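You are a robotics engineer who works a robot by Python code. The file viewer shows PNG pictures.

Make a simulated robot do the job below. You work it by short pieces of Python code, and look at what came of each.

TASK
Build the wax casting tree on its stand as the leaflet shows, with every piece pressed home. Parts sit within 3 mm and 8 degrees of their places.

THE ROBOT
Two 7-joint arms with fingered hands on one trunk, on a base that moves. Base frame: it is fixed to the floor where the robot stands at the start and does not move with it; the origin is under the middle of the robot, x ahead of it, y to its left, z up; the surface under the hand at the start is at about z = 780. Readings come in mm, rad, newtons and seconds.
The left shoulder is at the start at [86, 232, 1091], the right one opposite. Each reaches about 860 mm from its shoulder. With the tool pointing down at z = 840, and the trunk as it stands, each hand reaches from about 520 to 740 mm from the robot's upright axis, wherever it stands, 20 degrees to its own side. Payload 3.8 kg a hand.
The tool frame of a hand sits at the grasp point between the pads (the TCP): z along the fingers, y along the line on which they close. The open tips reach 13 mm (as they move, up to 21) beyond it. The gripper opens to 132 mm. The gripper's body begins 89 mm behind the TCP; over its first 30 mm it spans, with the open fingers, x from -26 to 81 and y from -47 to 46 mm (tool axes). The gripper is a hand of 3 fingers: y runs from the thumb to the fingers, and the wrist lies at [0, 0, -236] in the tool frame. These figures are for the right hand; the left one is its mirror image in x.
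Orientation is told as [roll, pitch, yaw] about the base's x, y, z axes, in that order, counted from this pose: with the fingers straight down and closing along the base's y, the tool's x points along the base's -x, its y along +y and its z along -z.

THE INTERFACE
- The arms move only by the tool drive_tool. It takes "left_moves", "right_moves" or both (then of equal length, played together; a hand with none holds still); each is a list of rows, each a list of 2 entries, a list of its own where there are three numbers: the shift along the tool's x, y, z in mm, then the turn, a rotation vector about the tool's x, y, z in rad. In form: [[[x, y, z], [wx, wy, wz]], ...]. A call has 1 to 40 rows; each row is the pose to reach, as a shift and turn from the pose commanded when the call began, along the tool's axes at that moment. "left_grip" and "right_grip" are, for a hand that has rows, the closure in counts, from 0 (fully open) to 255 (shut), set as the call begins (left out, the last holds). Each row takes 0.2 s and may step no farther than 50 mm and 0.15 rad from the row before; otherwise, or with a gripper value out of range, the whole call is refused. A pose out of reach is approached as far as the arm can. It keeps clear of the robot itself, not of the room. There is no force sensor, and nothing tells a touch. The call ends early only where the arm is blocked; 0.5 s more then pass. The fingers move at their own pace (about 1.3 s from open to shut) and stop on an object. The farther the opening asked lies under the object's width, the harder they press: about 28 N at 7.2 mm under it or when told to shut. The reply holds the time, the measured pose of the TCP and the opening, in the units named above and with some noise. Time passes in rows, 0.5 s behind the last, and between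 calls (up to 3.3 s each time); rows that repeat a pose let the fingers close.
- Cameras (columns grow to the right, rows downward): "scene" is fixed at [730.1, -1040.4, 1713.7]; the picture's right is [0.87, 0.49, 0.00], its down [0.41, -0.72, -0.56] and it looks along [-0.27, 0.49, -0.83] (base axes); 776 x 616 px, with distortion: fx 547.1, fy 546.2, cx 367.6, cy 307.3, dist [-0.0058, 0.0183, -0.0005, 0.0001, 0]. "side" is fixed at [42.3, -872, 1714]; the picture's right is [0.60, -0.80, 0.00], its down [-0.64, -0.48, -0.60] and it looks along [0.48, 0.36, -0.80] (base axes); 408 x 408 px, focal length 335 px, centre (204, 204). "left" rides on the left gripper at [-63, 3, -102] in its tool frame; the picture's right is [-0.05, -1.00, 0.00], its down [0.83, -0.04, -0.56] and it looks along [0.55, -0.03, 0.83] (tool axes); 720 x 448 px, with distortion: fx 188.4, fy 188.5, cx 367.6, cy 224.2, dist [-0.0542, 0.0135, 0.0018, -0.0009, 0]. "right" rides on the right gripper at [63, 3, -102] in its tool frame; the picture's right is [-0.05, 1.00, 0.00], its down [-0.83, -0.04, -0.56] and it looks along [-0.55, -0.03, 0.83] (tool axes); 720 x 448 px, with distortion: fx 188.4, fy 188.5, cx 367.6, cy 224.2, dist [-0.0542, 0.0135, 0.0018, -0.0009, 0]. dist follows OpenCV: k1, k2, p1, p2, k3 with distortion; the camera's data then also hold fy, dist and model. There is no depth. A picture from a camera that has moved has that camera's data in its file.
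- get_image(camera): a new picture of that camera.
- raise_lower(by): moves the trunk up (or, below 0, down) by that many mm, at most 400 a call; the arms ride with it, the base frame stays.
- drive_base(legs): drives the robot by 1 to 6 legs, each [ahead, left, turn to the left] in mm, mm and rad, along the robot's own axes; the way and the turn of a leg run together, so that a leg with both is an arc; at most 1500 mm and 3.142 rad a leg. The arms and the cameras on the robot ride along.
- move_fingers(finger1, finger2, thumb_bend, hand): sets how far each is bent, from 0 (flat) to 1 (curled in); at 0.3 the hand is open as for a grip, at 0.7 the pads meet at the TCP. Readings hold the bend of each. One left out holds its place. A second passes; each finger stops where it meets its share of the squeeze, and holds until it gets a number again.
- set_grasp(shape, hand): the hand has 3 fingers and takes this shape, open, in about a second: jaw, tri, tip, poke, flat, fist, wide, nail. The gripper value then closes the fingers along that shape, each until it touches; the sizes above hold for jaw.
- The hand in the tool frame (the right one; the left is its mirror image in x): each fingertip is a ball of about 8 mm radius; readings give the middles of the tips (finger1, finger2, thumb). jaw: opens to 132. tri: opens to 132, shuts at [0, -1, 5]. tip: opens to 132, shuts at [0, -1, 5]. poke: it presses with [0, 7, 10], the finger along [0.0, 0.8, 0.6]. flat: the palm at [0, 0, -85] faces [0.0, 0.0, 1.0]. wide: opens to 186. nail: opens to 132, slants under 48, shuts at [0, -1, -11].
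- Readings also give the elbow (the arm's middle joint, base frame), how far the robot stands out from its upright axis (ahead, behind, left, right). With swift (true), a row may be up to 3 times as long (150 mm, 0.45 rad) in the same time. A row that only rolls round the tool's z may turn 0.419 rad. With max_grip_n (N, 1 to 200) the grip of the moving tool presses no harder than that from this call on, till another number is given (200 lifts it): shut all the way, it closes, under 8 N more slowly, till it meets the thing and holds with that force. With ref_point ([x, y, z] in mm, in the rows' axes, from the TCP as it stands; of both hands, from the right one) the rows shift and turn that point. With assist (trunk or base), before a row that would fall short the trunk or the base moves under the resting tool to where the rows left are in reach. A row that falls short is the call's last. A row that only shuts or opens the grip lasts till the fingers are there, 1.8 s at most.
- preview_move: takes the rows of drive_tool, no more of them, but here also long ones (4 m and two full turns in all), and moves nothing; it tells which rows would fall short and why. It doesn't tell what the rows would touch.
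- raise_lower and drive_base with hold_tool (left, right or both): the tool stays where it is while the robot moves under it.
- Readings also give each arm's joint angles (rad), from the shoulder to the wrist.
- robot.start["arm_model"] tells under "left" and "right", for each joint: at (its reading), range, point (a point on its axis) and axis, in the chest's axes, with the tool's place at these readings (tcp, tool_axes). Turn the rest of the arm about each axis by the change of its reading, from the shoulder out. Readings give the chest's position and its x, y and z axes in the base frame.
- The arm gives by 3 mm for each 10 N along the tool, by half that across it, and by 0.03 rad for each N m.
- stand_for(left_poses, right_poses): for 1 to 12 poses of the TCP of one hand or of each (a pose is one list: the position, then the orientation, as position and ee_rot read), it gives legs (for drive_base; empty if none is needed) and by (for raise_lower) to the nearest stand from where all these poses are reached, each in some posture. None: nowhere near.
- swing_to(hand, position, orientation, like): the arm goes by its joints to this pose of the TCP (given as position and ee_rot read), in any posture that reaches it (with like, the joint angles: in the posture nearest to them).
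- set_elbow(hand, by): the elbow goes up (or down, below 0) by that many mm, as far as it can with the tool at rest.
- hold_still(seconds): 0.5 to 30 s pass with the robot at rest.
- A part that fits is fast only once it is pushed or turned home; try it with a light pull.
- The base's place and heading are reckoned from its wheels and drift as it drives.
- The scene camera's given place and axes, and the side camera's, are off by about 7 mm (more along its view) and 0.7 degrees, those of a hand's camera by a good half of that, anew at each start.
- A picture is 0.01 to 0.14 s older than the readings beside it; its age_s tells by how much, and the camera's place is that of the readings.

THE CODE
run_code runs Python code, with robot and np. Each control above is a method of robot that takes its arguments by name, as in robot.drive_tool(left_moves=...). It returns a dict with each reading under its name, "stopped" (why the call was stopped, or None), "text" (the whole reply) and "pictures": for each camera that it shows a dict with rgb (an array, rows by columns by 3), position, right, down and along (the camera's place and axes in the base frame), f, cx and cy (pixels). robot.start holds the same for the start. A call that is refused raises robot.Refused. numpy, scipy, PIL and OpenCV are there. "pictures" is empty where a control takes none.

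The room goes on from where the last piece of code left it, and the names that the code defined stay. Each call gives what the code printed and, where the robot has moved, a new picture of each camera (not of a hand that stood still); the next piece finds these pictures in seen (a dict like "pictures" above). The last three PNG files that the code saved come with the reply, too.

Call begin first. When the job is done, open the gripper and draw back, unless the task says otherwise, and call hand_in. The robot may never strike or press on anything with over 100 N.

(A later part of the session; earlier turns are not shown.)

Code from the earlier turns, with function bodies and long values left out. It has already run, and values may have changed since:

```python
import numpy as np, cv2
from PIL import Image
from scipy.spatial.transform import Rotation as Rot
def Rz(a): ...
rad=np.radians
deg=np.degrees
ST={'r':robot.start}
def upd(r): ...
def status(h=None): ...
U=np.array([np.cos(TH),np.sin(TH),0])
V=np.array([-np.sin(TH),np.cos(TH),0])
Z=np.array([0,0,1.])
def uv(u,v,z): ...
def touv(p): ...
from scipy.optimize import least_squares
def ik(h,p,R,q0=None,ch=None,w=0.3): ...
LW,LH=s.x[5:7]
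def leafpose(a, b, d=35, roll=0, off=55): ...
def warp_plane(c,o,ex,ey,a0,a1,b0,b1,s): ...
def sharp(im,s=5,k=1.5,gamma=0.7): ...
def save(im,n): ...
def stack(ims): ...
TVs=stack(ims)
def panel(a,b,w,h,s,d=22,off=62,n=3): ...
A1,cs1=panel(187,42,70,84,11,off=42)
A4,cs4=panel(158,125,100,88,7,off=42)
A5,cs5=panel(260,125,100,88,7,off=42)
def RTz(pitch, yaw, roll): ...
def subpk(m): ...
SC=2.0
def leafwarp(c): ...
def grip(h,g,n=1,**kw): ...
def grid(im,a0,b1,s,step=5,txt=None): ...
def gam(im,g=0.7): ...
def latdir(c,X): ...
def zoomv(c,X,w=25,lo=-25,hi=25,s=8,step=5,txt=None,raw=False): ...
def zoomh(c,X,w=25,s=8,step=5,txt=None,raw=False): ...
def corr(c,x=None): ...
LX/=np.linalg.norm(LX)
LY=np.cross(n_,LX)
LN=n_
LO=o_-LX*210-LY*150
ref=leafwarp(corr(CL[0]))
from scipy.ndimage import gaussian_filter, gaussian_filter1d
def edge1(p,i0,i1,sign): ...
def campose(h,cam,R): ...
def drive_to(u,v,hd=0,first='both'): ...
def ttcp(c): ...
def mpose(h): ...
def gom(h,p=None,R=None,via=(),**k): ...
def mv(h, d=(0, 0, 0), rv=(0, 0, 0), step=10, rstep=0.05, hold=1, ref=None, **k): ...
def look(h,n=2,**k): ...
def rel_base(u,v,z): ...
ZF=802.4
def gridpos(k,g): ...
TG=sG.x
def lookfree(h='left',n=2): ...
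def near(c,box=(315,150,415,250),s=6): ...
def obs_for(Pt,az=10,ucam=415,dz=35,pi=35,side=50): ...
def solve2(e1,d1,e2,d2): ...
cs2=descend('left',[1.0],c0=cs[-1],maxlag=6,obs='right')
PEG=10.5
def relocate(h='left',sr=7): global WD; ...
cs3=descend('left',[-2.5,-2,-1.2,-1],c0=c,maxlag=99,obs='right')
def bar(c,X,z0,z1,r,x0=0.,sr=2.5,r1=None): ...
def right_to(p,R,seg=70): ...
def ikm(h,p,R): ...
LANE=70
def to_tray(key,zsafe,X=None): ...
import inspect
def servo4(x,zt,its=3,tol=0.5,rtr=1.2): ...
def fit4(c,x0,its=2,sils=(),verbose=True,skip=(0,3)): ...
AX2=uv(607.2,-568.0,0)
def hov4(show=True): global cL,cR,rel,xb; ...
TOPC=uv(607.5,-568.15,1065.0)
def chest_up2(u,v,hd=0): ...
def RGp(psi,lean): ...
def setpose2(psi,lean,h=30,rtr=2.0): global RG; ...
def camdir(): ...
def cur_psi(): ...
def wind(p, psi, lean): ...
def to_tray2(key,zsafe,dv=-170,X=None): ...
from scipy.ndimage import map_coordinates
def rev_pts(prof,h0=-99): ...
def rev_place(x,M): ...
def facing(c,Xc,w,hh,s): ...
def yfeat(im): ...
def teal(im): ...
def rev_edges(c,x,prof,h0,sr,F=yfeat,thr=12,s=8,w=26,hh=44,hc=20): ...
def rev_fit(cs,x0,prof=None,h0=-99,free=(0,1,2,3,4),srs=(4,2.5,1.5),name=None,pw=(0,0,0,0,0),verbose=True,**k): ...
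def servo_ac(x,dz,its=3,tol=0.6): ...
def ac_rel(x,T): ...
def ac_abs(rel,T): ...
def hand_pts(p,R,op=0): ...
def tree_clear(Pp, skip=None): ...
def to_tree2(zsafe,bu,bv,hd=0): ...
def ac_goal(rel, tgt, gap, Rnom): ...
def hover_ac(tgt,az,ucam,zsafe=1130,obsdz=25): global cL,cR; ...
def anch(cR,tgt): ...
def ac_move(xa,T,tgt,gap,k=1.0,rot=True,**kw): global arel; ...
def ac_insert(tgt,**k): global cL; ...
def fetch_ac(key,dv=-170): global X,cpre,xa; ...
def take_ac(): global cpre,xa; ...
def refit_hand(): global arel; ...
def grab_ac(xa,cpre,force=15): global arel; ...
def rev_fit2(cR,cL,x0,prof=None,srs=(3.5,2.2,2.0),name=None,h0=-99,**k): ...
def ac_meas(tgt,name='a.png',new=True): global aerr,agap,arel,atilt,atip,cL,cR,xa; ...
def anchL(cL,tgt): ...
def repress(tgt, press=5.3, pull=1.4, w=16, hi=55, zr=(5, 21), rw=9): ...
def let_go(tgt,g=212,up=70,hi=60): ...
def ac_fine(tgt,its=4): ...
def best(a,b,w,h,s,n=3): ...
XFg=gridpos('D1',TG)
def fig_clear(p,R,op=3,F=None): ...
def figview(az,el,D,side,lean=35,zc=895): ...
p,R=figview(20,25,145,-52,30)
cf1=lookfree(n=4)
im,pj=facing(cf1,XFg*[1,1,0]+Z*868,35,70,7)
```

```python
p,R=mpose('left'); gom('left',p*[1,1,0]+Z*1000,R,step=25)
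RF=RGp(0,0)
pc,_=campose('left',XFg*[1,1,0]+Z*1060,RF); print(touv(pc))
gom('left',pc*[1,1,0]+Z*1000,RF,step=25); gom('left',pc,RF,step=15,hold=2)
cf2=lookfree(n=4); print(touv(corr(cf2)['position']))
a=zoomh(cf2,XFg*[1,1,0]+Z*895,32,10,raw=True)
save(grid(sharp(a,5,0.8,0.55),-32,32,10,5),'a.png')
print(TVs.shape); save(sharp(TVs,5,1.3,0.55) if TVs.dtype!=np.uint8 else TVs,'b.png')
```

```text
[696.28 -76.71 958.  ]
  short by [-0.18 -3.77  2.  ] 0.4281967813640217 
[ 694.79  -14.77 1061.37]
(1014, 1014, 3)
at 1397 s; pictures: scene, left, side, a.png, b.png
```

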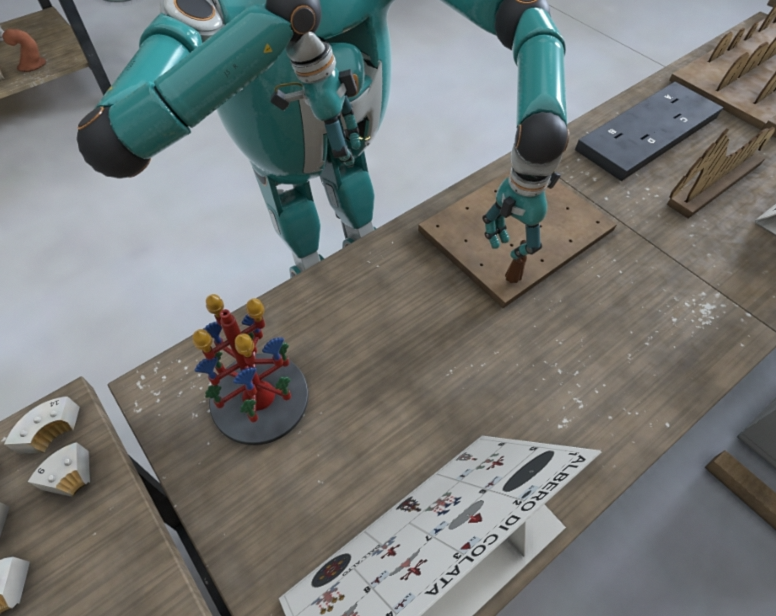

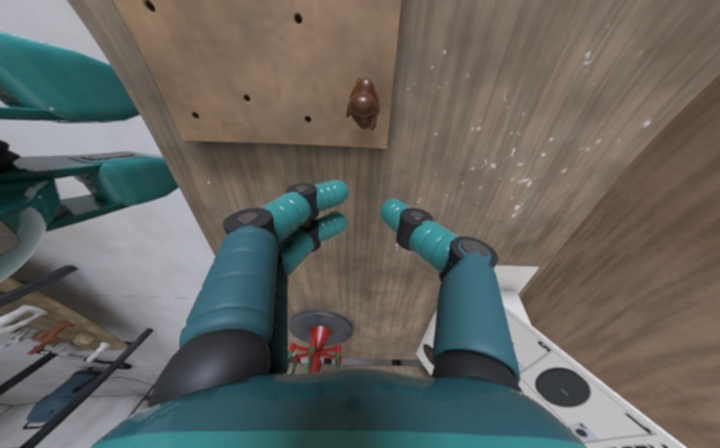

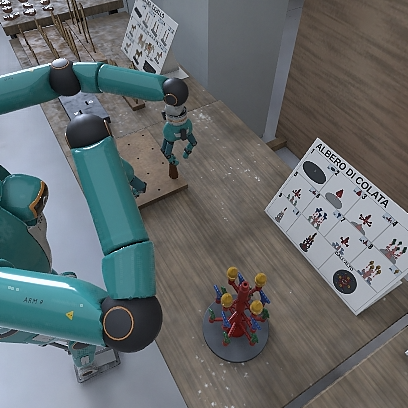

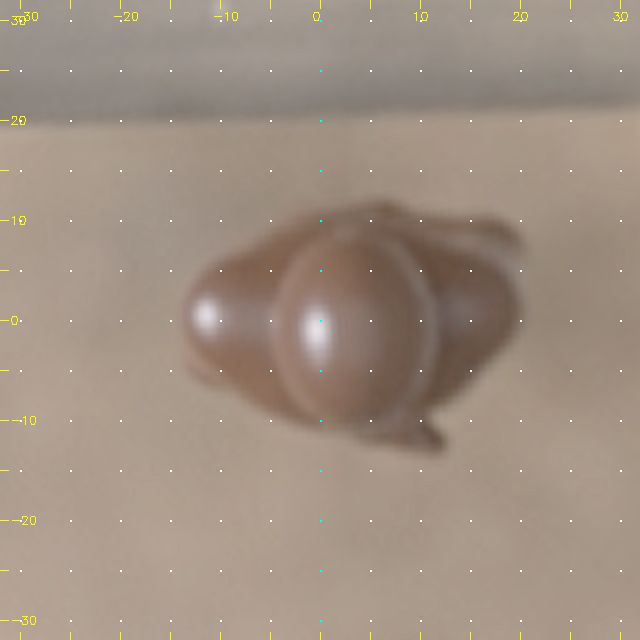

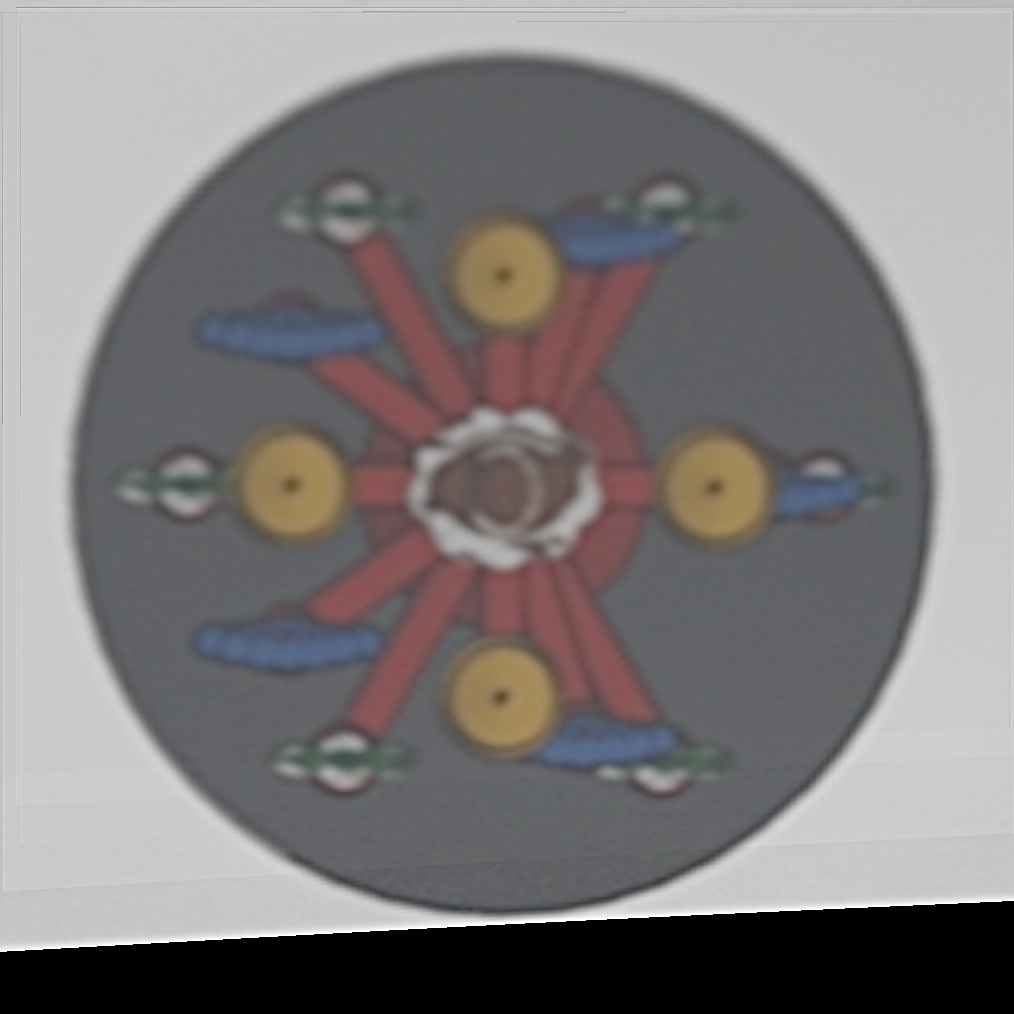

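```python
for b in ((100,-560,0),(100,-500,0),(110,-620,0),(100,-560,-12)):
    for z in (1130,1165,1180):
        q,e,mg=ik('left',AX2+Z*z,RF,q0=np.array([2,0.5,-1.4,1.1,1.9,-1.7,-2.2]),ch=chest_up2(*b)); print(b,z,np.round(q,2),round(e,1),round(mg,2))
q,e,mg=ik('left',uv(100+480,-560+180,1170),RF,q0=np.array([2,0.5,-1.4,1.1,1.9,-1.7,-2.2]),ch=chest_up2(100,-560)); print(np.round(q,2),round(e,1),round(mg,2))
# template of the figure from above, to find it again after moves
FIG=uv(691.7,-17.0,ZF)
grip('left',160)
mv('left',FIG*[1,1,0]+Z*960-RF[:,1]*1.0-cf2['T'][0],step=20,hold=2); cf3=lookfree()
save(np.hstack([zoomv(cf3,FIG,28,0,135,6),zoomh(cf3,FIG*[1,1,0]+Z*917,40.5,10)[:811]]),'a.png'); print(touv(cf3['T'][0]),ST['r']['left_opening'])
```

```text
(100, -560, 0) 1130 [ 2.1   0.53 -1.46  1.1   1.99 -1.66 -2.11] 0.0 0.35
(100, -560, 0) 1165 [ 2.15  0.51 -1.46  1.02  2.03 -1.72 -2.15] 0.0 0.29
(100, -560, 0) 1180 [ 2.18  0.5  -1.46  0.97  2.04 -1.75 -2.17] 0.0 0.26
(100, -500, 0) 1130 [ 2.12  0.33 -1.43  0.86  1.97 -1.69 -2.13] 0.0 0.31
(100, -500, 0) 1165 [ 2.18  0.3  -1.42  0.75  1.99 -1.76 -2.18] 0.0 0.24
(100, -500, 0) 1180 [ 2.2   0.28 -1.42  0.69  1.99 -1.8  -2.21] 0.0 0.21
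(110, -620, 0) 1130 [ 2.08  0.72 -1.48  1.31  2.   -1.63 -2.1 ] 0.0 0.38
(110, -620, 0) 1165 [ 2.14  0.71 -1.48  1.24  2.05 -1.69 -2.14] 0.0 0.32
(110, -620, 0) 1180 [ 2.17  0.71 -1.49  1.2   2.06 -1.71 -2.15] 0.0 0.29
(100, -560, -12) 1130 [ 2.07  0.84 -1.51  1.39  2.01 -1.62 -1.94] 0.0 0.39
(100, -560, -12) 1165 [ 2.14  0.83 -1.52  1.32  2.05 -1.68 -1.98] 0.0 0.33
(100, -560, -12) 1180 [ 2.16  0.83 -1.52  1.28  2.07 -1.7  -1.99] 0.0 0.3
[ 2.12  1.06 -1.52  1.49  2.05 -1.7  -2.25] 0.0 0.31
[691.53 -16.15 960.57] 49.2
at 1399 s; pictures: scene, left, side, a.png
```

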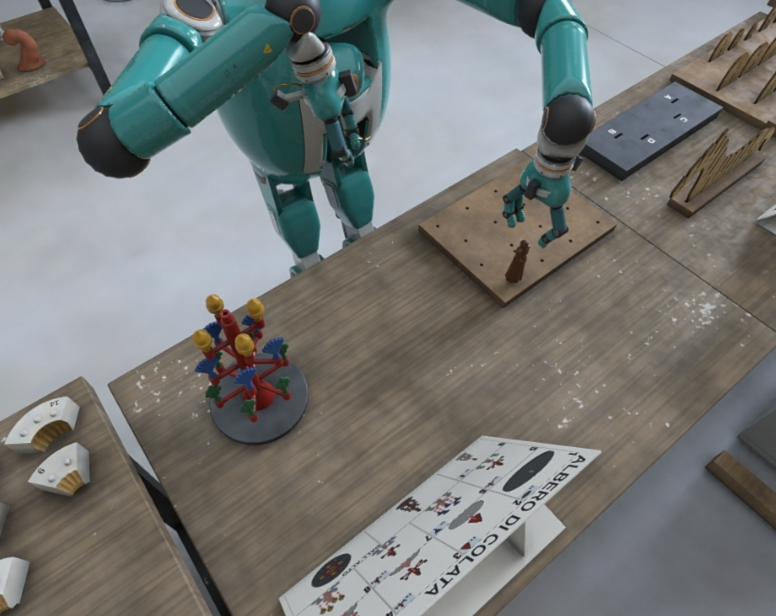

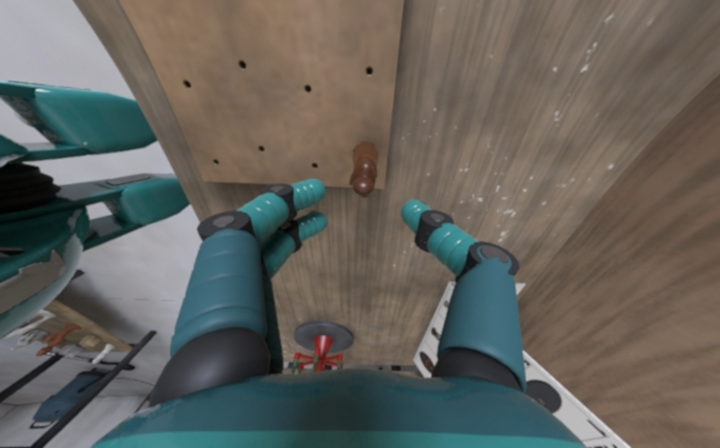

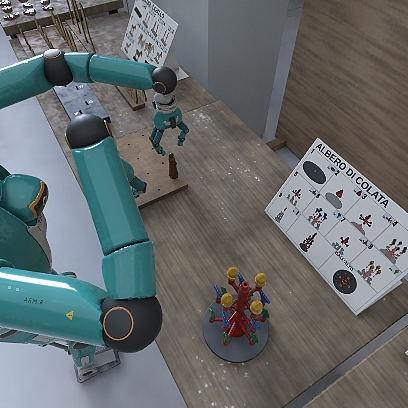

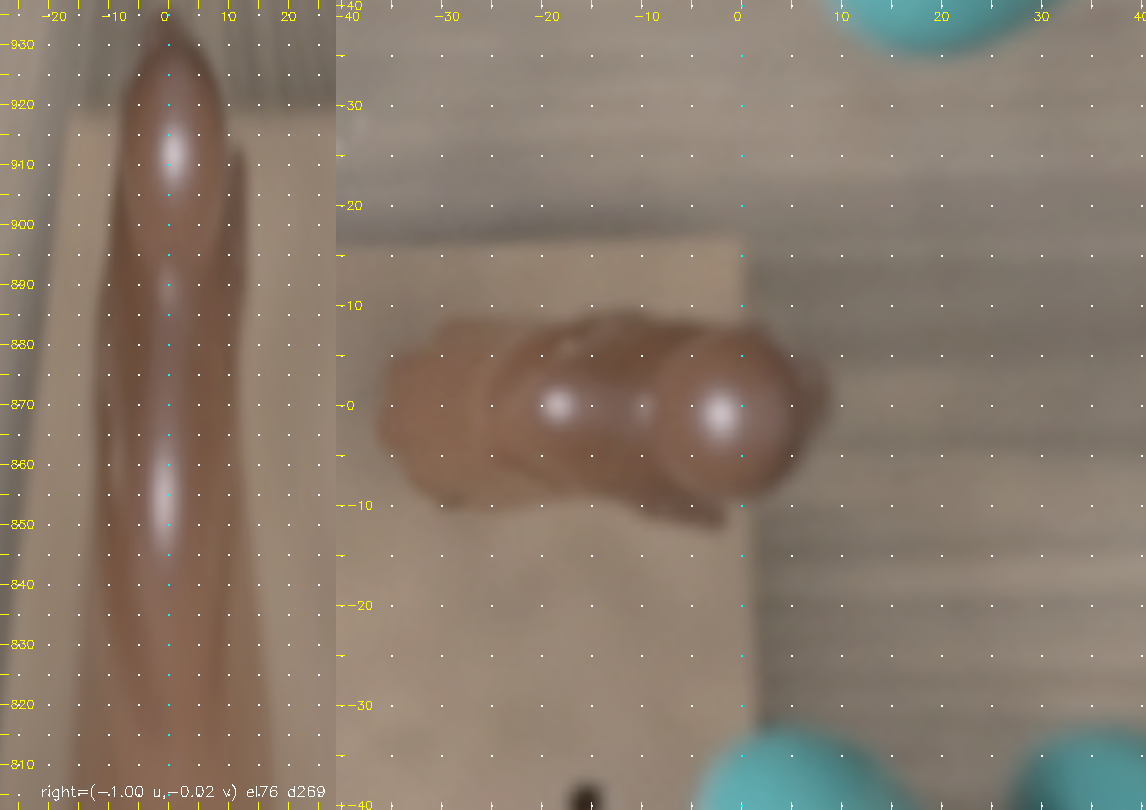

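```python
FIG=FIG-U*0.5
mv('left',FIG*[1,1,0]+Z*900-RF[:,1]*1.0-cf3['T'][0],step=12,hold=1); c=lookfree(); print(touv(c['T'][0]))
mv('left',FIG*[1,1,0]+Z*868-RF[:,1]*1.0-c['T'][0],step=10,hold=2); cf4=lookfree(n=3); print(touv(cf4['T'][0]),deg(touv(Rot.from_matrix(RF@cf4['T'][1].T).as_rotvec())))
for z0,r_ in ((805,16),(820,14.5),(835,13),(850,11.5)): print(z0,bar(cf4,FIG,z0,z0+8,r_,sr=3))
save(np.hstack([zoomv(cf4,FIG,35,-10,135,6),np.array(Image.fromarray(near(cf4,(310,130,420,310),5)).resize((532,871)))]),'a.png')
```

```text
[693.68 -18.13 900.73]
[692.16 -15.12 867.2 ] [-0.07 -0.24 -0.2 ]
805 (np.float64(-2.3000000000000025), np.float64(8.769306762365492))
820 (np.float64(1.199999999999985), np.float64(9.991428063753856))
835 (np.float64(0.3999999999999879), np.float64(11.250097986361563))
850 (np.float64(0.5999999999999872), np.float64(8.84201329785824))
Traceback (most recent call last):
  File "code146", line 5, in <module>
    save(np.hstack([zoomv(cf4,FIG,35,-10,135,6),np.array(Image.fromarray(near(cf4,(310,130,420,310),5)).resize((532,871)))]),'a.png')
         ~~~~~~~~~^^^^^^^^^^^^^^^^^^^^^^^^^^^^^^^^^^^^^^^^^^^^^^^^^^^^^^^^^^^^^^^^^^^^^^^^^^^^^^^^^^^^^^^^^^^^^^^^^^^^^^^^^^
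ValueError: all the input array dimensions except for the concatenation axis must match exactly, but along dimension 0, the array at index 0 has size 870 and the array at index 1 has size 871
at 1402 s; pictures: scene, left, side
```

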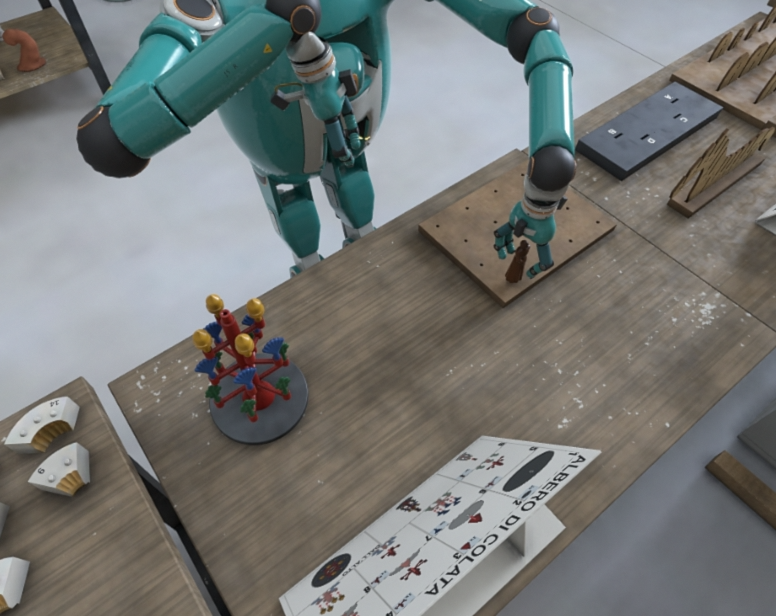

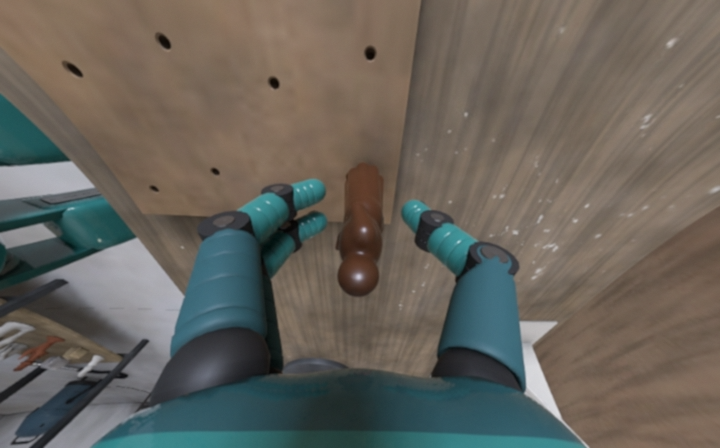

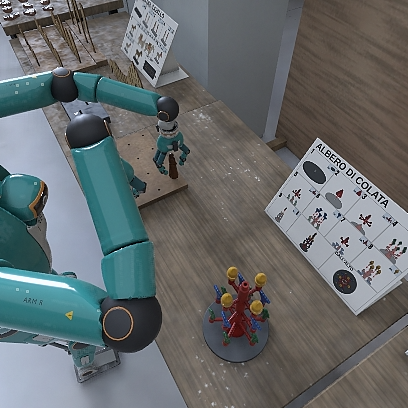

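```python
def avgT(n=5):
    return np.mean([lookfree(n=1)['T'][0] for i in range(n)],0)
T_=avgT(); print(touv(T_))
e=FIG*[1,1,0]+Z*868-RF[:,1]*1.0-U*0.4-T_; print(touv(e))
if np.linalg.norm(e[:2])>0.6: mv('left',e*[1,1,0]*0.9,hold=2)
T_=avgT(); print(touv(T_))
cf4=lookfree(n=3); frel=RF.T@(FIG-T_)
r=grip('left',255,max_grip_n=20); r=upd(robot.hold_still(seconds=1)); print('closed',r['left_opening'],r['left_fingertips'])
cf5=lookfree(n=3); mv('left',Z*10,step=2,hold=0); mv('left',Z*20,step=5); upd(robot.hold_still(seconds=1)); cf6=lookfree(n=3); print(touv(cf6['T'][0]-cf5['T'][0]),ST['r']['left_opening'],ST['r']['left_fingertips'])
save(np.hstack([gam(near(k,(320,150,405,305),5)) for k in (cf4,cf5,cf6)]),'a.png')
```

```text
[692.16 -15.12 867.2 ]
[-0.36 -1.86  0.8 ]
[692.04 -18.11 867.6 ]
closed 18.5 [[-11.4, 17.9, 5.1], [12.2, 15.9, 5.0], [0.4, -17.1, 4.1]]
[-2.16  0.32 29.38] 18.4 [[-11.4, 17.9, 5.1], [12.2, 15.9, 5.0], [0.4, -17.1, 4.1]]
at 1410 s; pictures: scene, left, side, a.png
```

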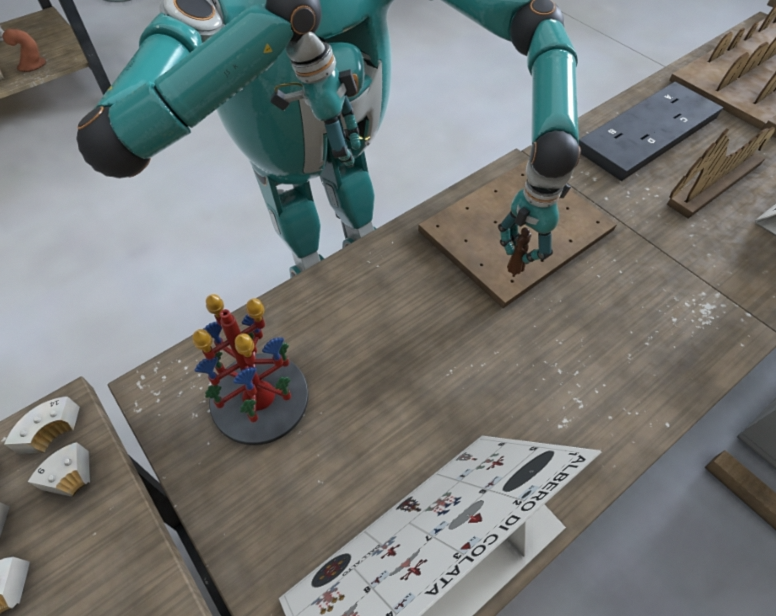

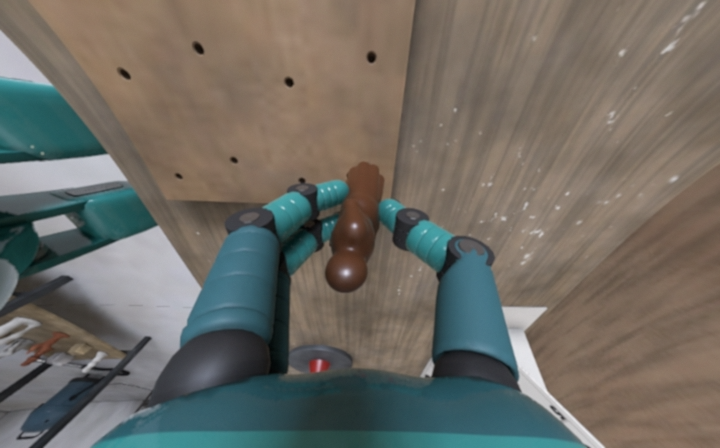

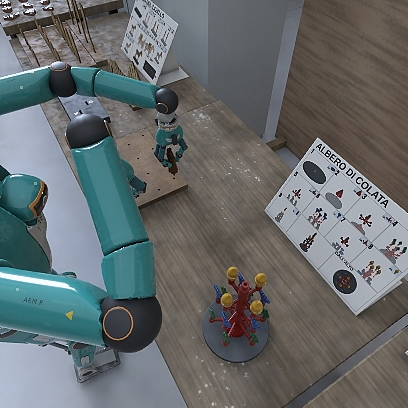

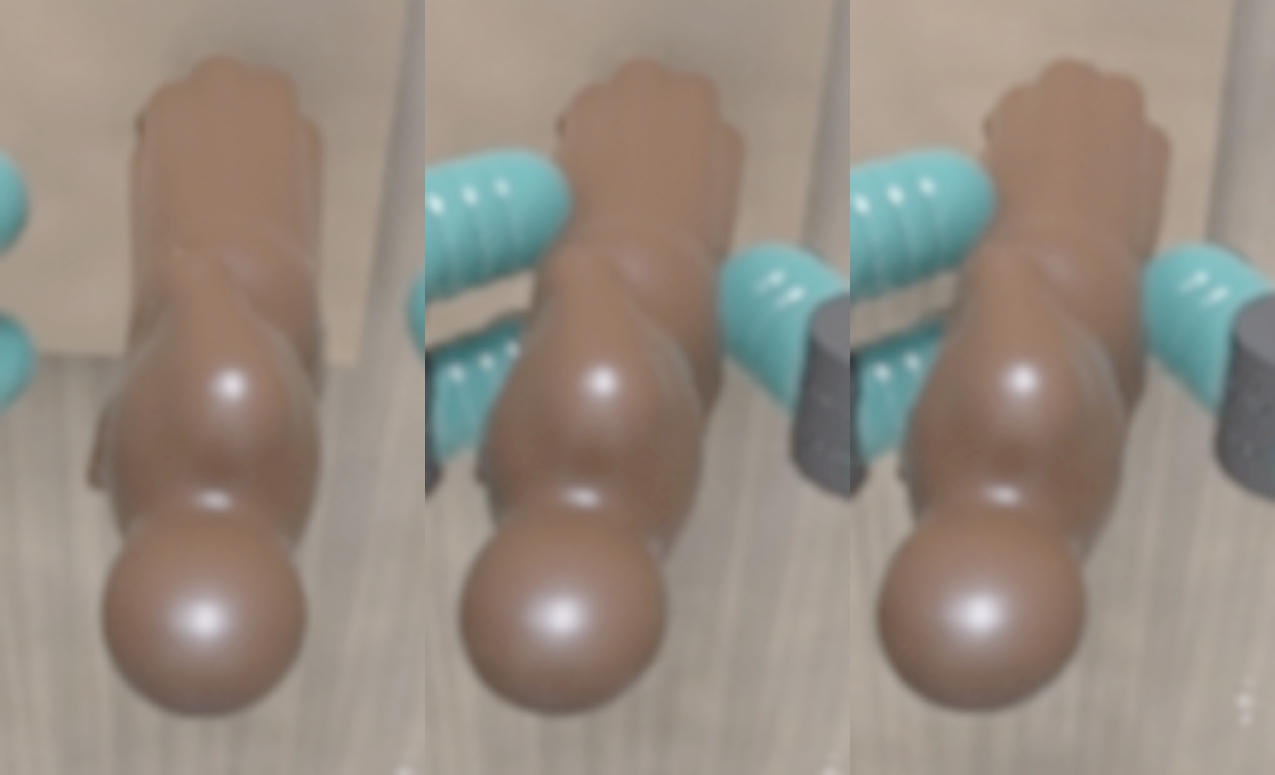

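```python
def bfeat(im):
    r,g,b=[im[...,i].astype(np.float32) for i in range(3)]; return (r-(g+b)/2)/(r+g+b+30)*300
def toolcam(c):
    # the view with its camera put in the hand's frame at RF, TCP at the origin
    k=dict(corr(c)); p,R=ttcp(c); M=RF@R.T; k={**k,'position':M@(k['position']-p),'right':M@k['right'],'down':M@k['down'],'along':M@k['along']}; k.pop('h'); return k
def headpos(c,H0):
    k=toolcam(c); im,pj=facing(k,H0,18,18,10); F=gaussian_filter(bfeat(im),3); ce=np.array([180.,180.])
    d=H0-k['position']; d/=np.linalg.norm(d); e=np.cross(d,Z); e/=np.linalg.norm(e); up=np.cross(e,d)
    for it in range(3):
        P_=[]
        for a in np.radians(np.arange(-15,196,5)):
            ts=np.arange(50,135); dr=np.array([np.cos(a),-np.sin(a)]); ln=ce+np.outer(ts,dr); kk,g=edge1(map_coordinates(F,ln[:,::-1].T,order=1),8,77,-1)
            if np.isfinite(kk): P_.append(ce+dr*(50+kk))
        P_=np.array(P_); s_=least_squares(lambda x:np.linalg.norm(P_-x[:2],axis=1)-x[2],[*ce,90],loss='soft_l1',f_scale=2); ce=s_.x[:2]
    return H0+e*(ce[0]-180)/10+up*(180-ce[1])/10,s_.x[2]/10
def hemshift(ca,cb,Hm):
    out=[]
    A=bfeat(warp_plane(toolcam(ca),Hm,-V,U,-27,-2,-21,21,8)); B=bfeat(warp_plane(toolcam(cb),Hm,-V,U,-33,4,-27,27,8)); best=None
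    for an in np.arange(-8,8.1,0.5):
        M=cv2.getRotationMatrix2D((27*8,21*8),an,1); Ar=cv2.warpAffine(np.clip(A,0,60),M,A.shape[::-1],borderMode=cv2.BORDER_REPLICATE)[:,:int(15.5*8)]
        pk=subpk(cv2.matchTemplate(np.clip(B,0,60)[:,:int(27.5*8)],Ar,cv2.TM_CCOEFF_NORMED))
        if pk and (best is None or pk[2]>best[0]): best=(pk[2],an,-V*(pk[0]/8-6)-U*(pk[1]/8-6))
    return best
F0=RF@frel; H0=F0+Z*114.5; Hm=F0+Z*13
h4,r4=headpos(cf4,H0); print('pre head',touv(h4-H0),r4)
def fig_inhand(c):
    hh,rr=headpos(c,h4-U*4); q,an,sh=hemshift(cf4,c,Hm); k=toolcam(c)
    # head on the plane of its known height
    d=hh-k['position']; hh=k['position']+d*(h4[2]-k['position'][2])/d[2]
    tl=((hh-h4)-sh)/(114.5-13); foot=F0+sh-tl*13
    print(' head moved',touv(hh-h4),'r %.2f'%rr,'hem',touv(sh),'q %.3f turn %.1f'%(q,an),'tilt',deg(touv(tl))[:2])
    a=Z+tl; return RF.T@foot,RF.T@(a/np.linalg.norm(a))
for c in (cf5,cf6): arel=fig_inhand(c)
print(arel)
p,R=mpose('left'); gom('left',p+Z*60,step=15); gom('left',rel_base(500,140,1050),step=25); gom('left',rel_base(490,170,1175),step=20,hold=1)
drive_to(LANE,-180); drive_to(105,-590)
c=lookfree(n=3); arel=fig_inhand(c); status()
```

```text
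Traceback (most recent call last):
  File "code148", line 25, in <module>
    h4,r4=headpos(cf4,H0); print('pre head',touv(h4-H0),r4)
          ~~~~~~~^^^^^^^^
  File "code148", line 7, in headpos
    k=toolcam(c); im,pj=facing(k,H0,18,18,10); F=gaussian_filter(bfeat(im),3); ce=np.array([180.,180.])
  File "code148", line 5, in toolcam
    k=dict(corr(c)); p,R=ttcp(c); M=RF@R.T; k={**k,'position':M@(k['position']-p),'right':M@k['right'],'down':M@k['down'],'along':M@k['along']}; k.pop('h'); return k
                                                                                                                                                 ~~~~~^^^^^
KeyError: 'h'
at 1410 s; pictures: none, as the robot has not moved
```

```python
def toolcam(c):
    k=dict(corr(c)); p,R=ttcp(c); M=RF@R.T; k={**k,'position':M@(k['position']-p),'right':M@k['right'],'down':M@k['down'],'along':M@k['along']}; k.pop('h',None); return k
h4,r4=headpos(cf4,H0); print('pre head',touv(h4-H0),r4)
def fig_inhand(c):
    hh,rr=headpos(c,h4-U*4); q,an,sh=hemshift(cf4,c,Hm); k=toolcam(c)
    d=hh-k['position']; hh=k['position']+d*(h4[2]-k['position'][2])/d[2]
    tl=((hh-h4)-sh)/(114.5-13); foot=F0+sh-tl*13
    print(' head moved',touv(hh-h4),'r %.2f'%rr,'hem',touv(sh),'q %.3f turn %.1f'%(q,an),'tilt',deg(touv(tl))[:2])
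    a=Z+tl; return RF.T@foot,RF.T@(a/np.linalg.norm(a))
for c in (cf5,cf6): arel=fig_inhand(c)
print(arel)
save(np.hstack([gam(warp_plane(toolcam(k),Hm,-V,U,-33,4,-27,27,8)) for k in (cf4,cf6)]),'a.png')
```

```text
pre head [ 1.08 -0.37  0.42] 8.328959843975742
 head moved [-5.53 -0.28  0.  ] r 8.35 hem [-0.63 -0.5  -0.  ] q 0.995 turn -0.5 tilt [-2.76  0.12]
 head moved [-6.09  0.19  0.  ] r 8.44 hem [-0.46 -0.64 -0.  ] q 0.990 turn -1.0 tilt [-3.18  0.47]
(array([-0.38,  0.58, 65.2 ]), array([-0.01,  0.06, -1.  ]))
at 1410 s; pictures: a.png
```

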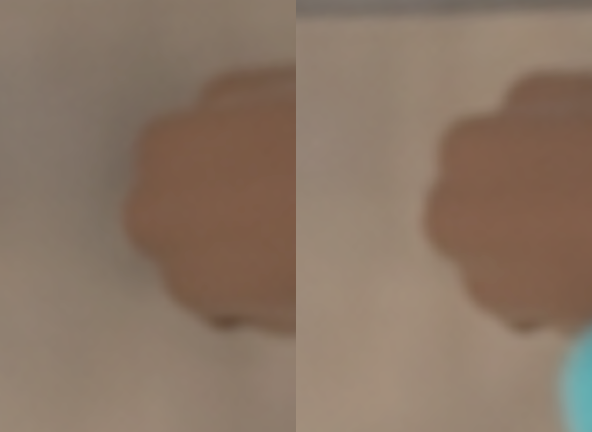

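```python
p,R=mpose('left'); gom('left',p+Z*60,step=15); gom('left',rel_base(500,140,1050),step=25); gom('left',rel_base(490,170,1175),step=20,hold=1)
drive_to(LANE,-180); drive_to(105,-590)
c=lookfree(n=3); arel=fig_inhand(c); status()
tgt=TOPC
for az,uc in ((0,415),(0,425),(50,480),(58,495),(62,510),(66,525)):
    p,Ro=obs_for(tgt,az,uc,22); print(az,uc,touv(p),min(tree_clear(hand_pts(p,Ro,3)).values()),ikm('right',p,Ro))
```

```text
short by [ 2.03 -1.87 -1.9 ] 0.0 
base [  71.45 -174.14   -0.02]
base [ 108.87 -594.92    0.44]
 head moved [-5.48  0.52  0.  ] r 8.39 hem [-0.2  -1.59 -0.  ] q 0.888 turn 1.5 tilt [-2.98  1.19]
left [ 432.1 -542.3 1174. ] rot deg [ 0.23 -0.06 75.06] open 18.3 q [ 1.92  0.97 -1.25  1.4   1.9  -1.83 -2.22] elb [ 296.9 -288.4 1326.2]
right [ 217.2 -798.5 1112.5] rot deg [ -0.11 -15.18  39.25] open 21.9 q [ 1.41  1.12 -0.66  2.21  1.78 -1.71 -1.11] elb [   40.6 -1078.1  1222.2]
t 1421.1 base [-85.0, -571.6, -0.286] chest [-102.3, -563.7, 1184.8] trunk [-483.0, -1.0] out [549.0, 280.0, 441.0, 529.0]
0 415 [ 488.08 -485.73 1039.58] 46.3 ([1.8, 0.66, -1.36, 2.11, 1.18, -1.12, -0.45], np.float64(0.0), np.float64(0.4))
0 425 [ 498.08 -485.73 1039.58] 38.4 ([1.79, 0.66, -1.35, 2.08, 1.19, -1.11, -0.49], np.float64(0.0), np.float64(0.43))
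50 480 [ 463.83 -611.14 1039.58] 54.9 ([1.31, 0.99, -0.91, 2.08, 1.83, -1.21, -1.99], np.float64(0.0), np.float64(0.43))
58 495 [ 463.83 -642.54 1039.58] 73.2 ([1.24, 1.02, -0.83, 2.02, 1.92, -1.32, -2.22], np.float64(0.0), np.float64(0.49))
62 510 [ 471.53 -648.3  1039.58] 71.0 ([1.24, 1.0, -0.83, 1.96, 1.95, -1.38, -2.33], np.float64(0.0), np.float64(0.55))
66 525 [ 479.43 -653.17 1039.58] 68.1 ([1.25, 0.98, -0.83, 1.89, 1.98, -1.44, -2.43], np.float64(0.0), np.float64(0.57))
at 1421 s; pictures: scene, right, left, side
```

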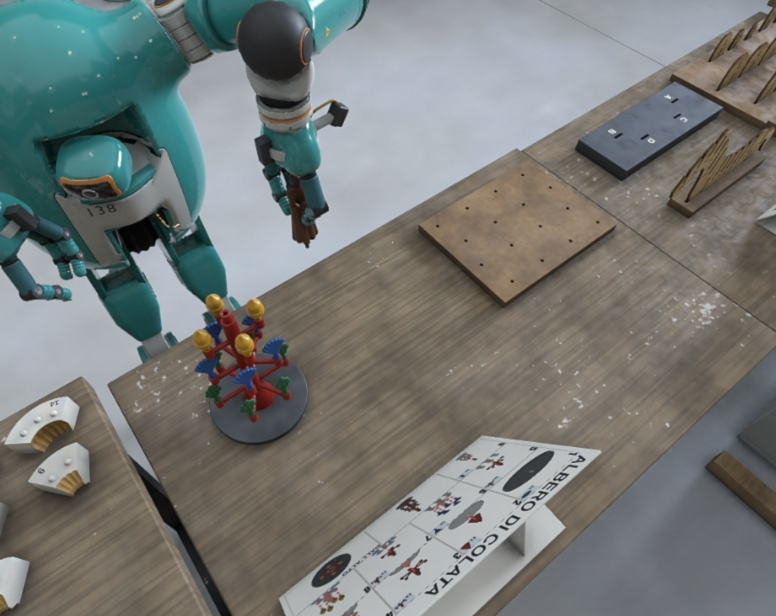

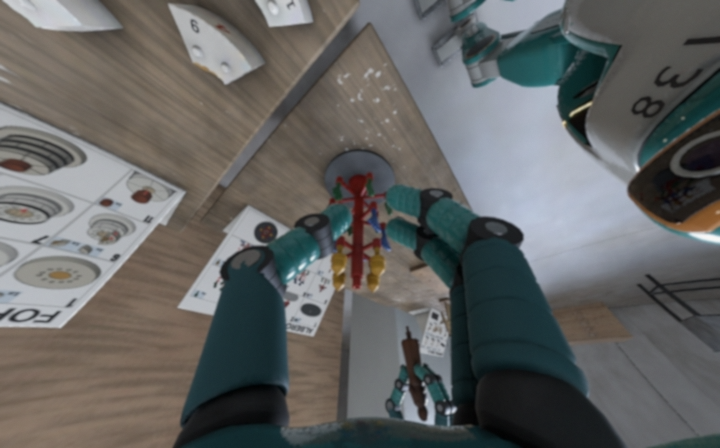

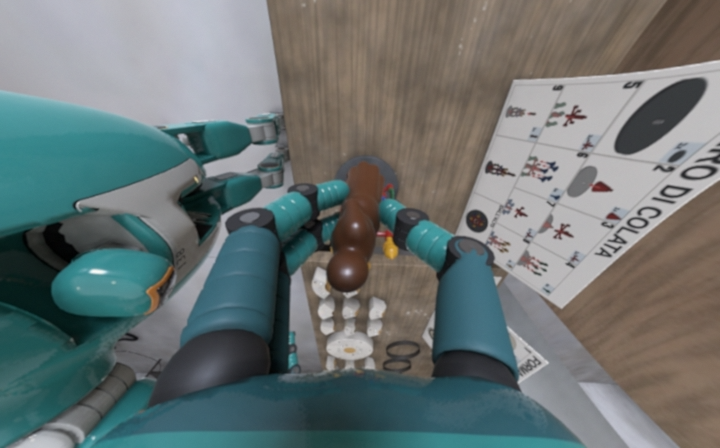

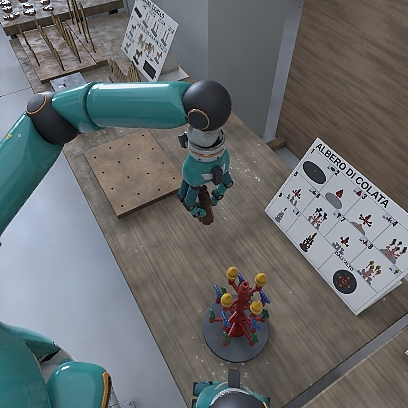

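```python
arel=fig_inhand(cf6)
relocate(sr=9); relocate()
tp,R=ac_goal(arel,tgt,16,RF); print(touv(tp))
gom('left',tp*[1,1,0]+Z*1175,R,step=20,hold=1); gom('left',tp,R,step=8,hold=2)
p,Ro=obs_for(tgt,64,518,22); right_to(p,Ro)
cL=look('left'); cR=look('right'); cL1,cR1=cL,cR
x0=ac_abs(arel,cL['T']); print(x0[:3],deg(x0[3:]))
save(zoomv(cR,tgt,35,-25,75,9),'a.png')
```

```text
head moved [-6.09  0.19  0.  ] r 8.44 hem [-0.46 -0.64 -0.  ] q 0.990 turn -1.0 tilt [-3.18  0.47]
relocate: coarse [ 4.81 -3.45] shift [ 2.53 -3.33 -1.34] mrad [ 2.11 -3.13 -6.08] sd 0.31
relocate: coarse [1.71 0.73] shift [ 0.06 -0.06 -1.29] mrad [ 2.19 -3.02 -0.58] sd 0.30
[ 611.7  -569.05 1156.57]
  short by [-0.81  0.56  3.33] 0.13194955597198818 
reg left 262 63 med 0.37 dx [-0.9  -0.72  0.94 -0.05  1.45  2.57] sd 0.31
reg right 37 0 med 0.36 dx [-1.26 -0.59  0.44  0.18  0.9  -1.06] sd 0.67
[ 606.84 -567.25 1093.8 ] [0.02 0.07]
at 1429 s; pictures: scene, right, left, side, a.png
```

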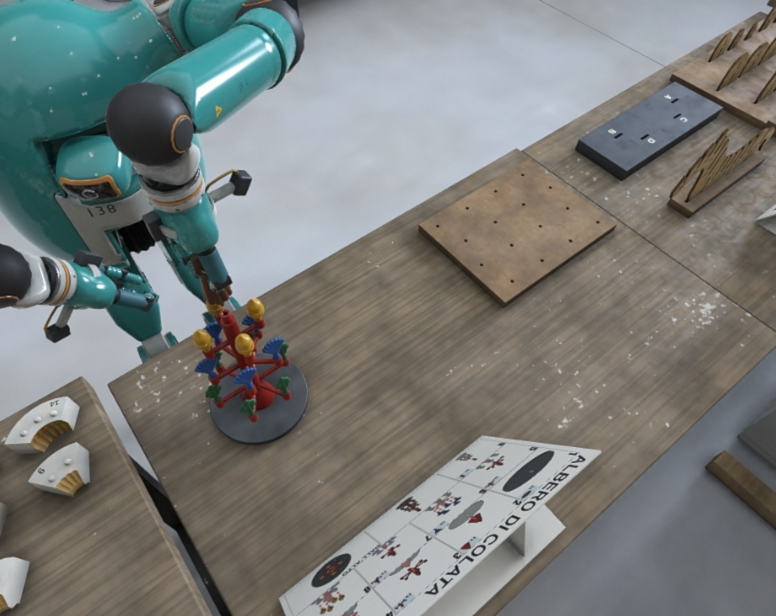

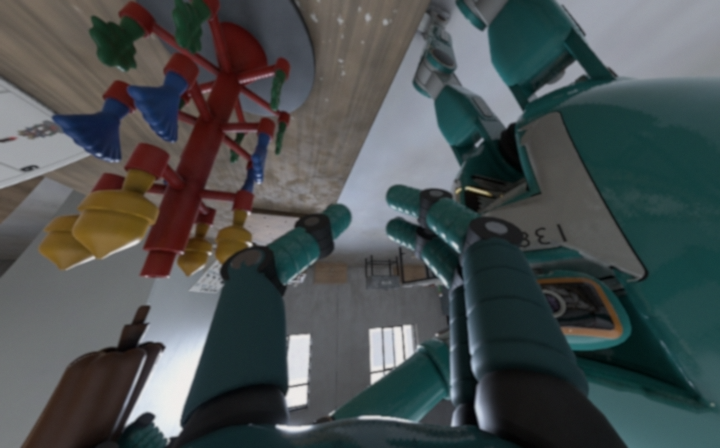

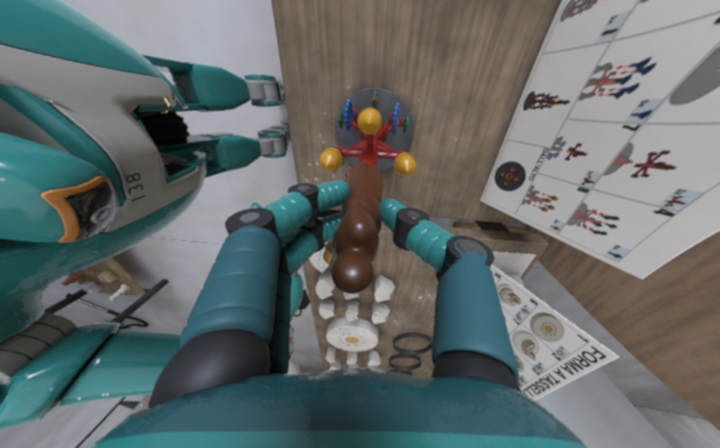

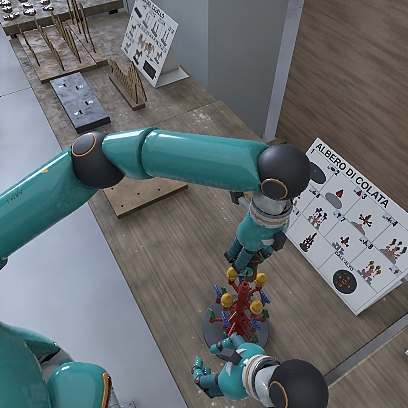

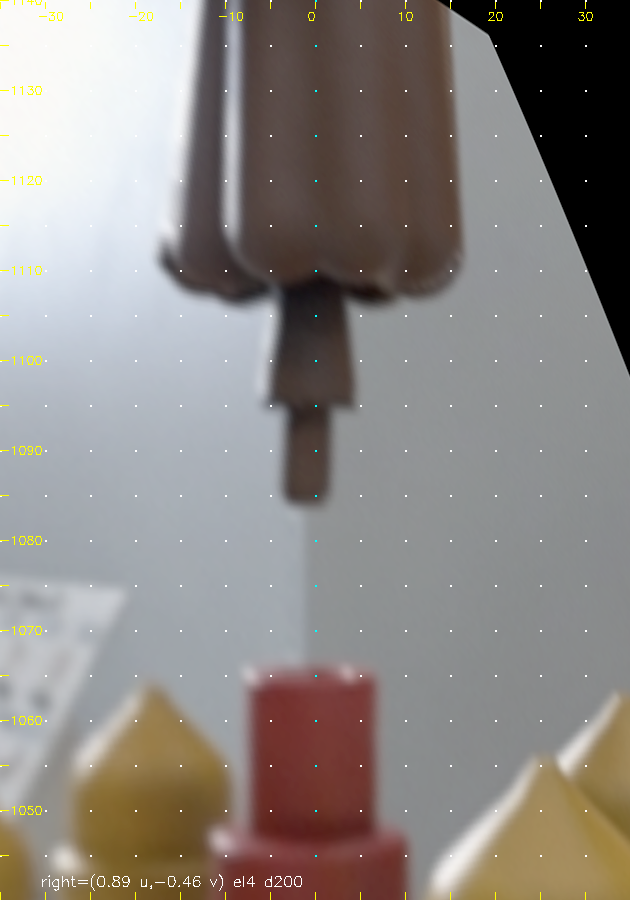

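```python
def fig_meas(cR,zt):
    e,_=latdir(corr(cR),tgt); cu,g=bar(cR,tgt,tgt[2]-12,tgt[2]-3,6.95,sr=3)
    pg,g2=bar(cR,tgt,zt+2,zt+7,2.5,x0=cu,sr=4); st,_=bar(cR,tgt,zt+12,zt+15,4.6,x0=pg,sr=1.5)
    def zedge(x,z0,w=1.2):
        im=gaussian_filter(warp_plane(corr(cR),tgt*[1,1,0],e,Z,x-w,x+w,z0-4,z0+4,10).astype(np.float32),(2,2,0)).mean(1); G=np.linalg.norm(np.gradient(im,axis=0),axis=1); return z0+4-(5+np.argmax(G[5:-5]))/10
    ztip=zedge(pg,zt); zr=(zedge(cu-5,tgt[2],0.8)+zedge(cu+5,tgt[2],0.8))/2
    print(' socket %.2f peg %.2f stem %.2f tip z %.1f rim z %.1f'%(cu,pg,st,ztip,zr)); return e,pg-cu,ztip-zr
def tip_of(c): return rev_place(ac_abs(arel,c['T']),np.array([0,0,-PEG]))
m1=fig_meas(cR1,tip_of(cL1)[2]); print(m1[1:],'predicted',(tip_of(cL1)-tgt)@m1[0],tip_of(cL1)[2]-tgt[2])
pm,Rm_=obs_for(tgt,30,440,22); p,Ro=obs_for(tgt,0,415,22); print(min(tree_clear(hand_pts(pm,Rm_,3)).values()))
right_to(pm,Rm_); right_to(p,Ro)
cL=look('left'); cR=look('right'); cL2,cR2=cL,cR
m2=fig_meas(cR2,tip_of(cL2)[2]); print(m2[1:],'predicted',(tip_of(cL2)-tgt)@m2[0],tip_of(cL2)[2]-tgt[2])
save(zoomv(cR,tgt,35,-25,75,9),'a.png')
```

```text
socket -0.30 peg -0.90 stem -0.40 tip z 1083.9 rim z 1064.2
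(np.float64(-0.6000000000000121), np.float64(19.646124087806356)) predicted -0.9960419757530159 18.296124087806447
43.3
  short by [ 3.16 -0.3   0.36] 0.27247483116993704 
  short by [-3.07 -1.4   0.32] 0.20538708554514717 
reg left 262 64 med 0.34 dx [-0.81 -0.67  1.07  0.25  1.3   2.37] sd 0.31
reg right 74 35 med 0.38 dx [-0.93 -1.37  1.26 -1.33 -2.22 -0.82] sd 0.44
 socket -0.60 peg -1.50 stem -1.20 tip z 1084.0 rim z 1065.6
(np.float64(-0.900000000000011), np.float64(18.380862068180704)) predicted -0.428487578383312 18.280862068180568
at 1433 s; pictures: scene, right, side, a.png
```

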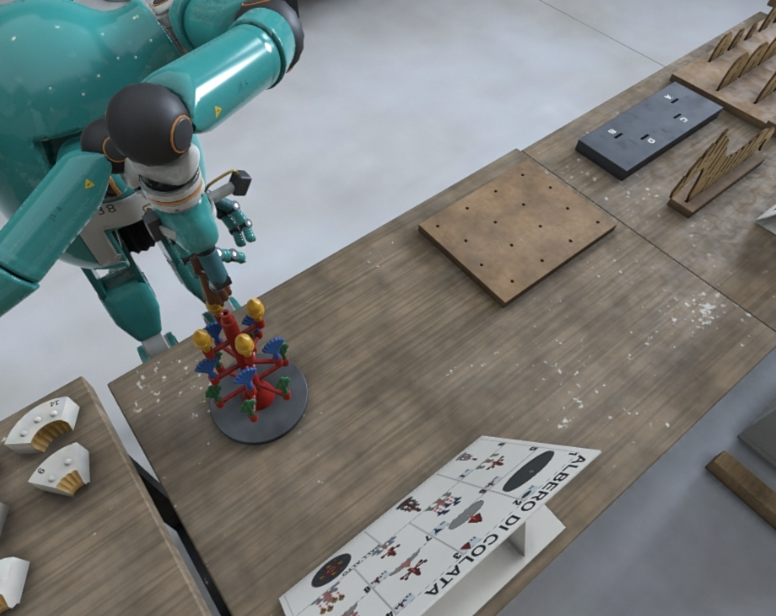

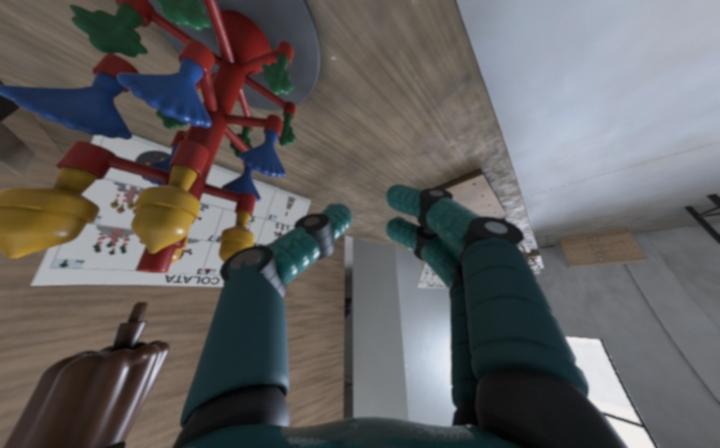

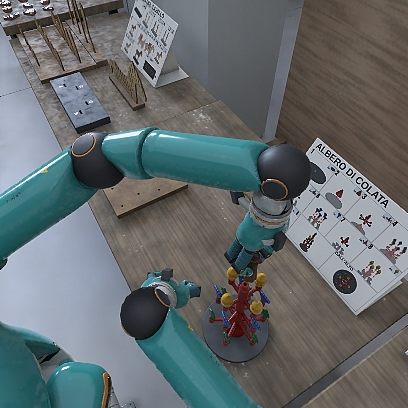

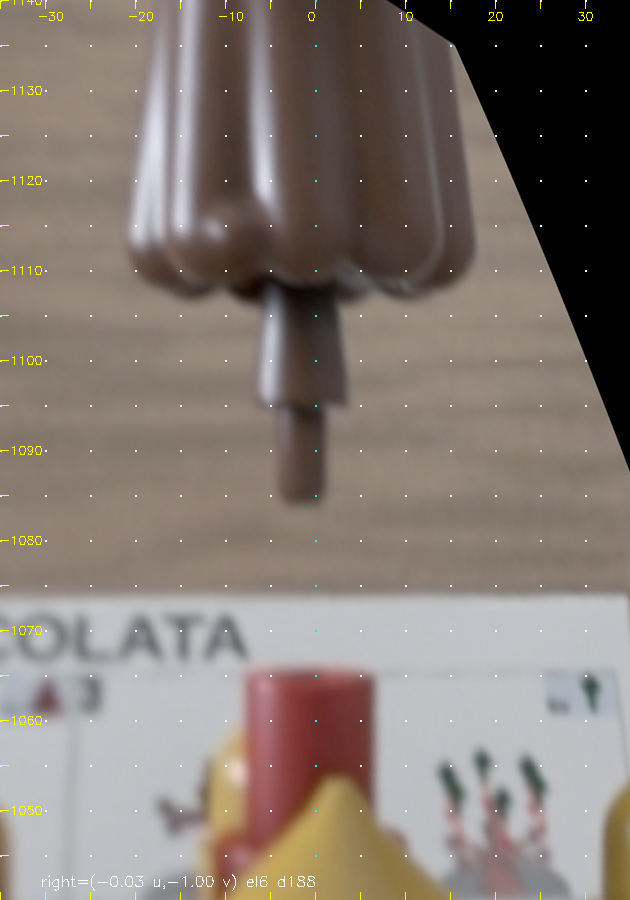

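```python
d=solve2(m1[0],m1[1]-(tip_of(cL1)-tgt)@m1[0],m2[0],m2[1]-(tip_of(cL2)-tgt)@m2[0]); print(touv(d))
arel=(arel[0]+cL2['T'][1].T@(d+Z*0.3),arel[1])
def fig_step(gap,k):
    global cL,cR,ferr,fgap
    tip=tip_of(cL); e=tgt+Z*gap-tip; mv('left',np.r_[e[:2]*k,e[2] if abs(e[2])>0.8 else 0],step=4,hold=2)
    cL=look('left',n=3,verbose=False); cR=look('right',verbose=False); tip=tip_of(cL); m_=fig_meas(cR,tip[2])
    print(' holder says',touv(tip-tgt),'watcher across %.2f gap %.1f'%(m_[1],m_[2]),'tilt',deg(ac_abs(arel,cL['T'])[3:]))
    ferr=np.hypot((tip-tgt)@U,m_[1]); fgap=tip[2]-tgt[2]
fig_step(3.5,0.9)
for i in range(3):
    if ferr<0.5: break
    fig_step(3.5,0.65)
save(zoomv(cR,tgt,25,-15,50,12),'a.png')
```

```text
[0.68 0.45 0.  ]
 socket -0.50 peg -1.00 stem -0.60 tip z 1068.8 rim z 1065.6
 holder says [0.07 0.37 3.13] watcher across -0.50 gap 3.2 tilt [-0.01  0.06]
 socket -0.60 peg -0.90 stem -0.60 tip z 1068.7 rim z 1065.5
 holder says [0.07 0.3  3.18] watcher across -0.30 gap 3.1 tilt [-0.01  0.06]
at 1436 s; pictures: scene, left, side, a.png
```

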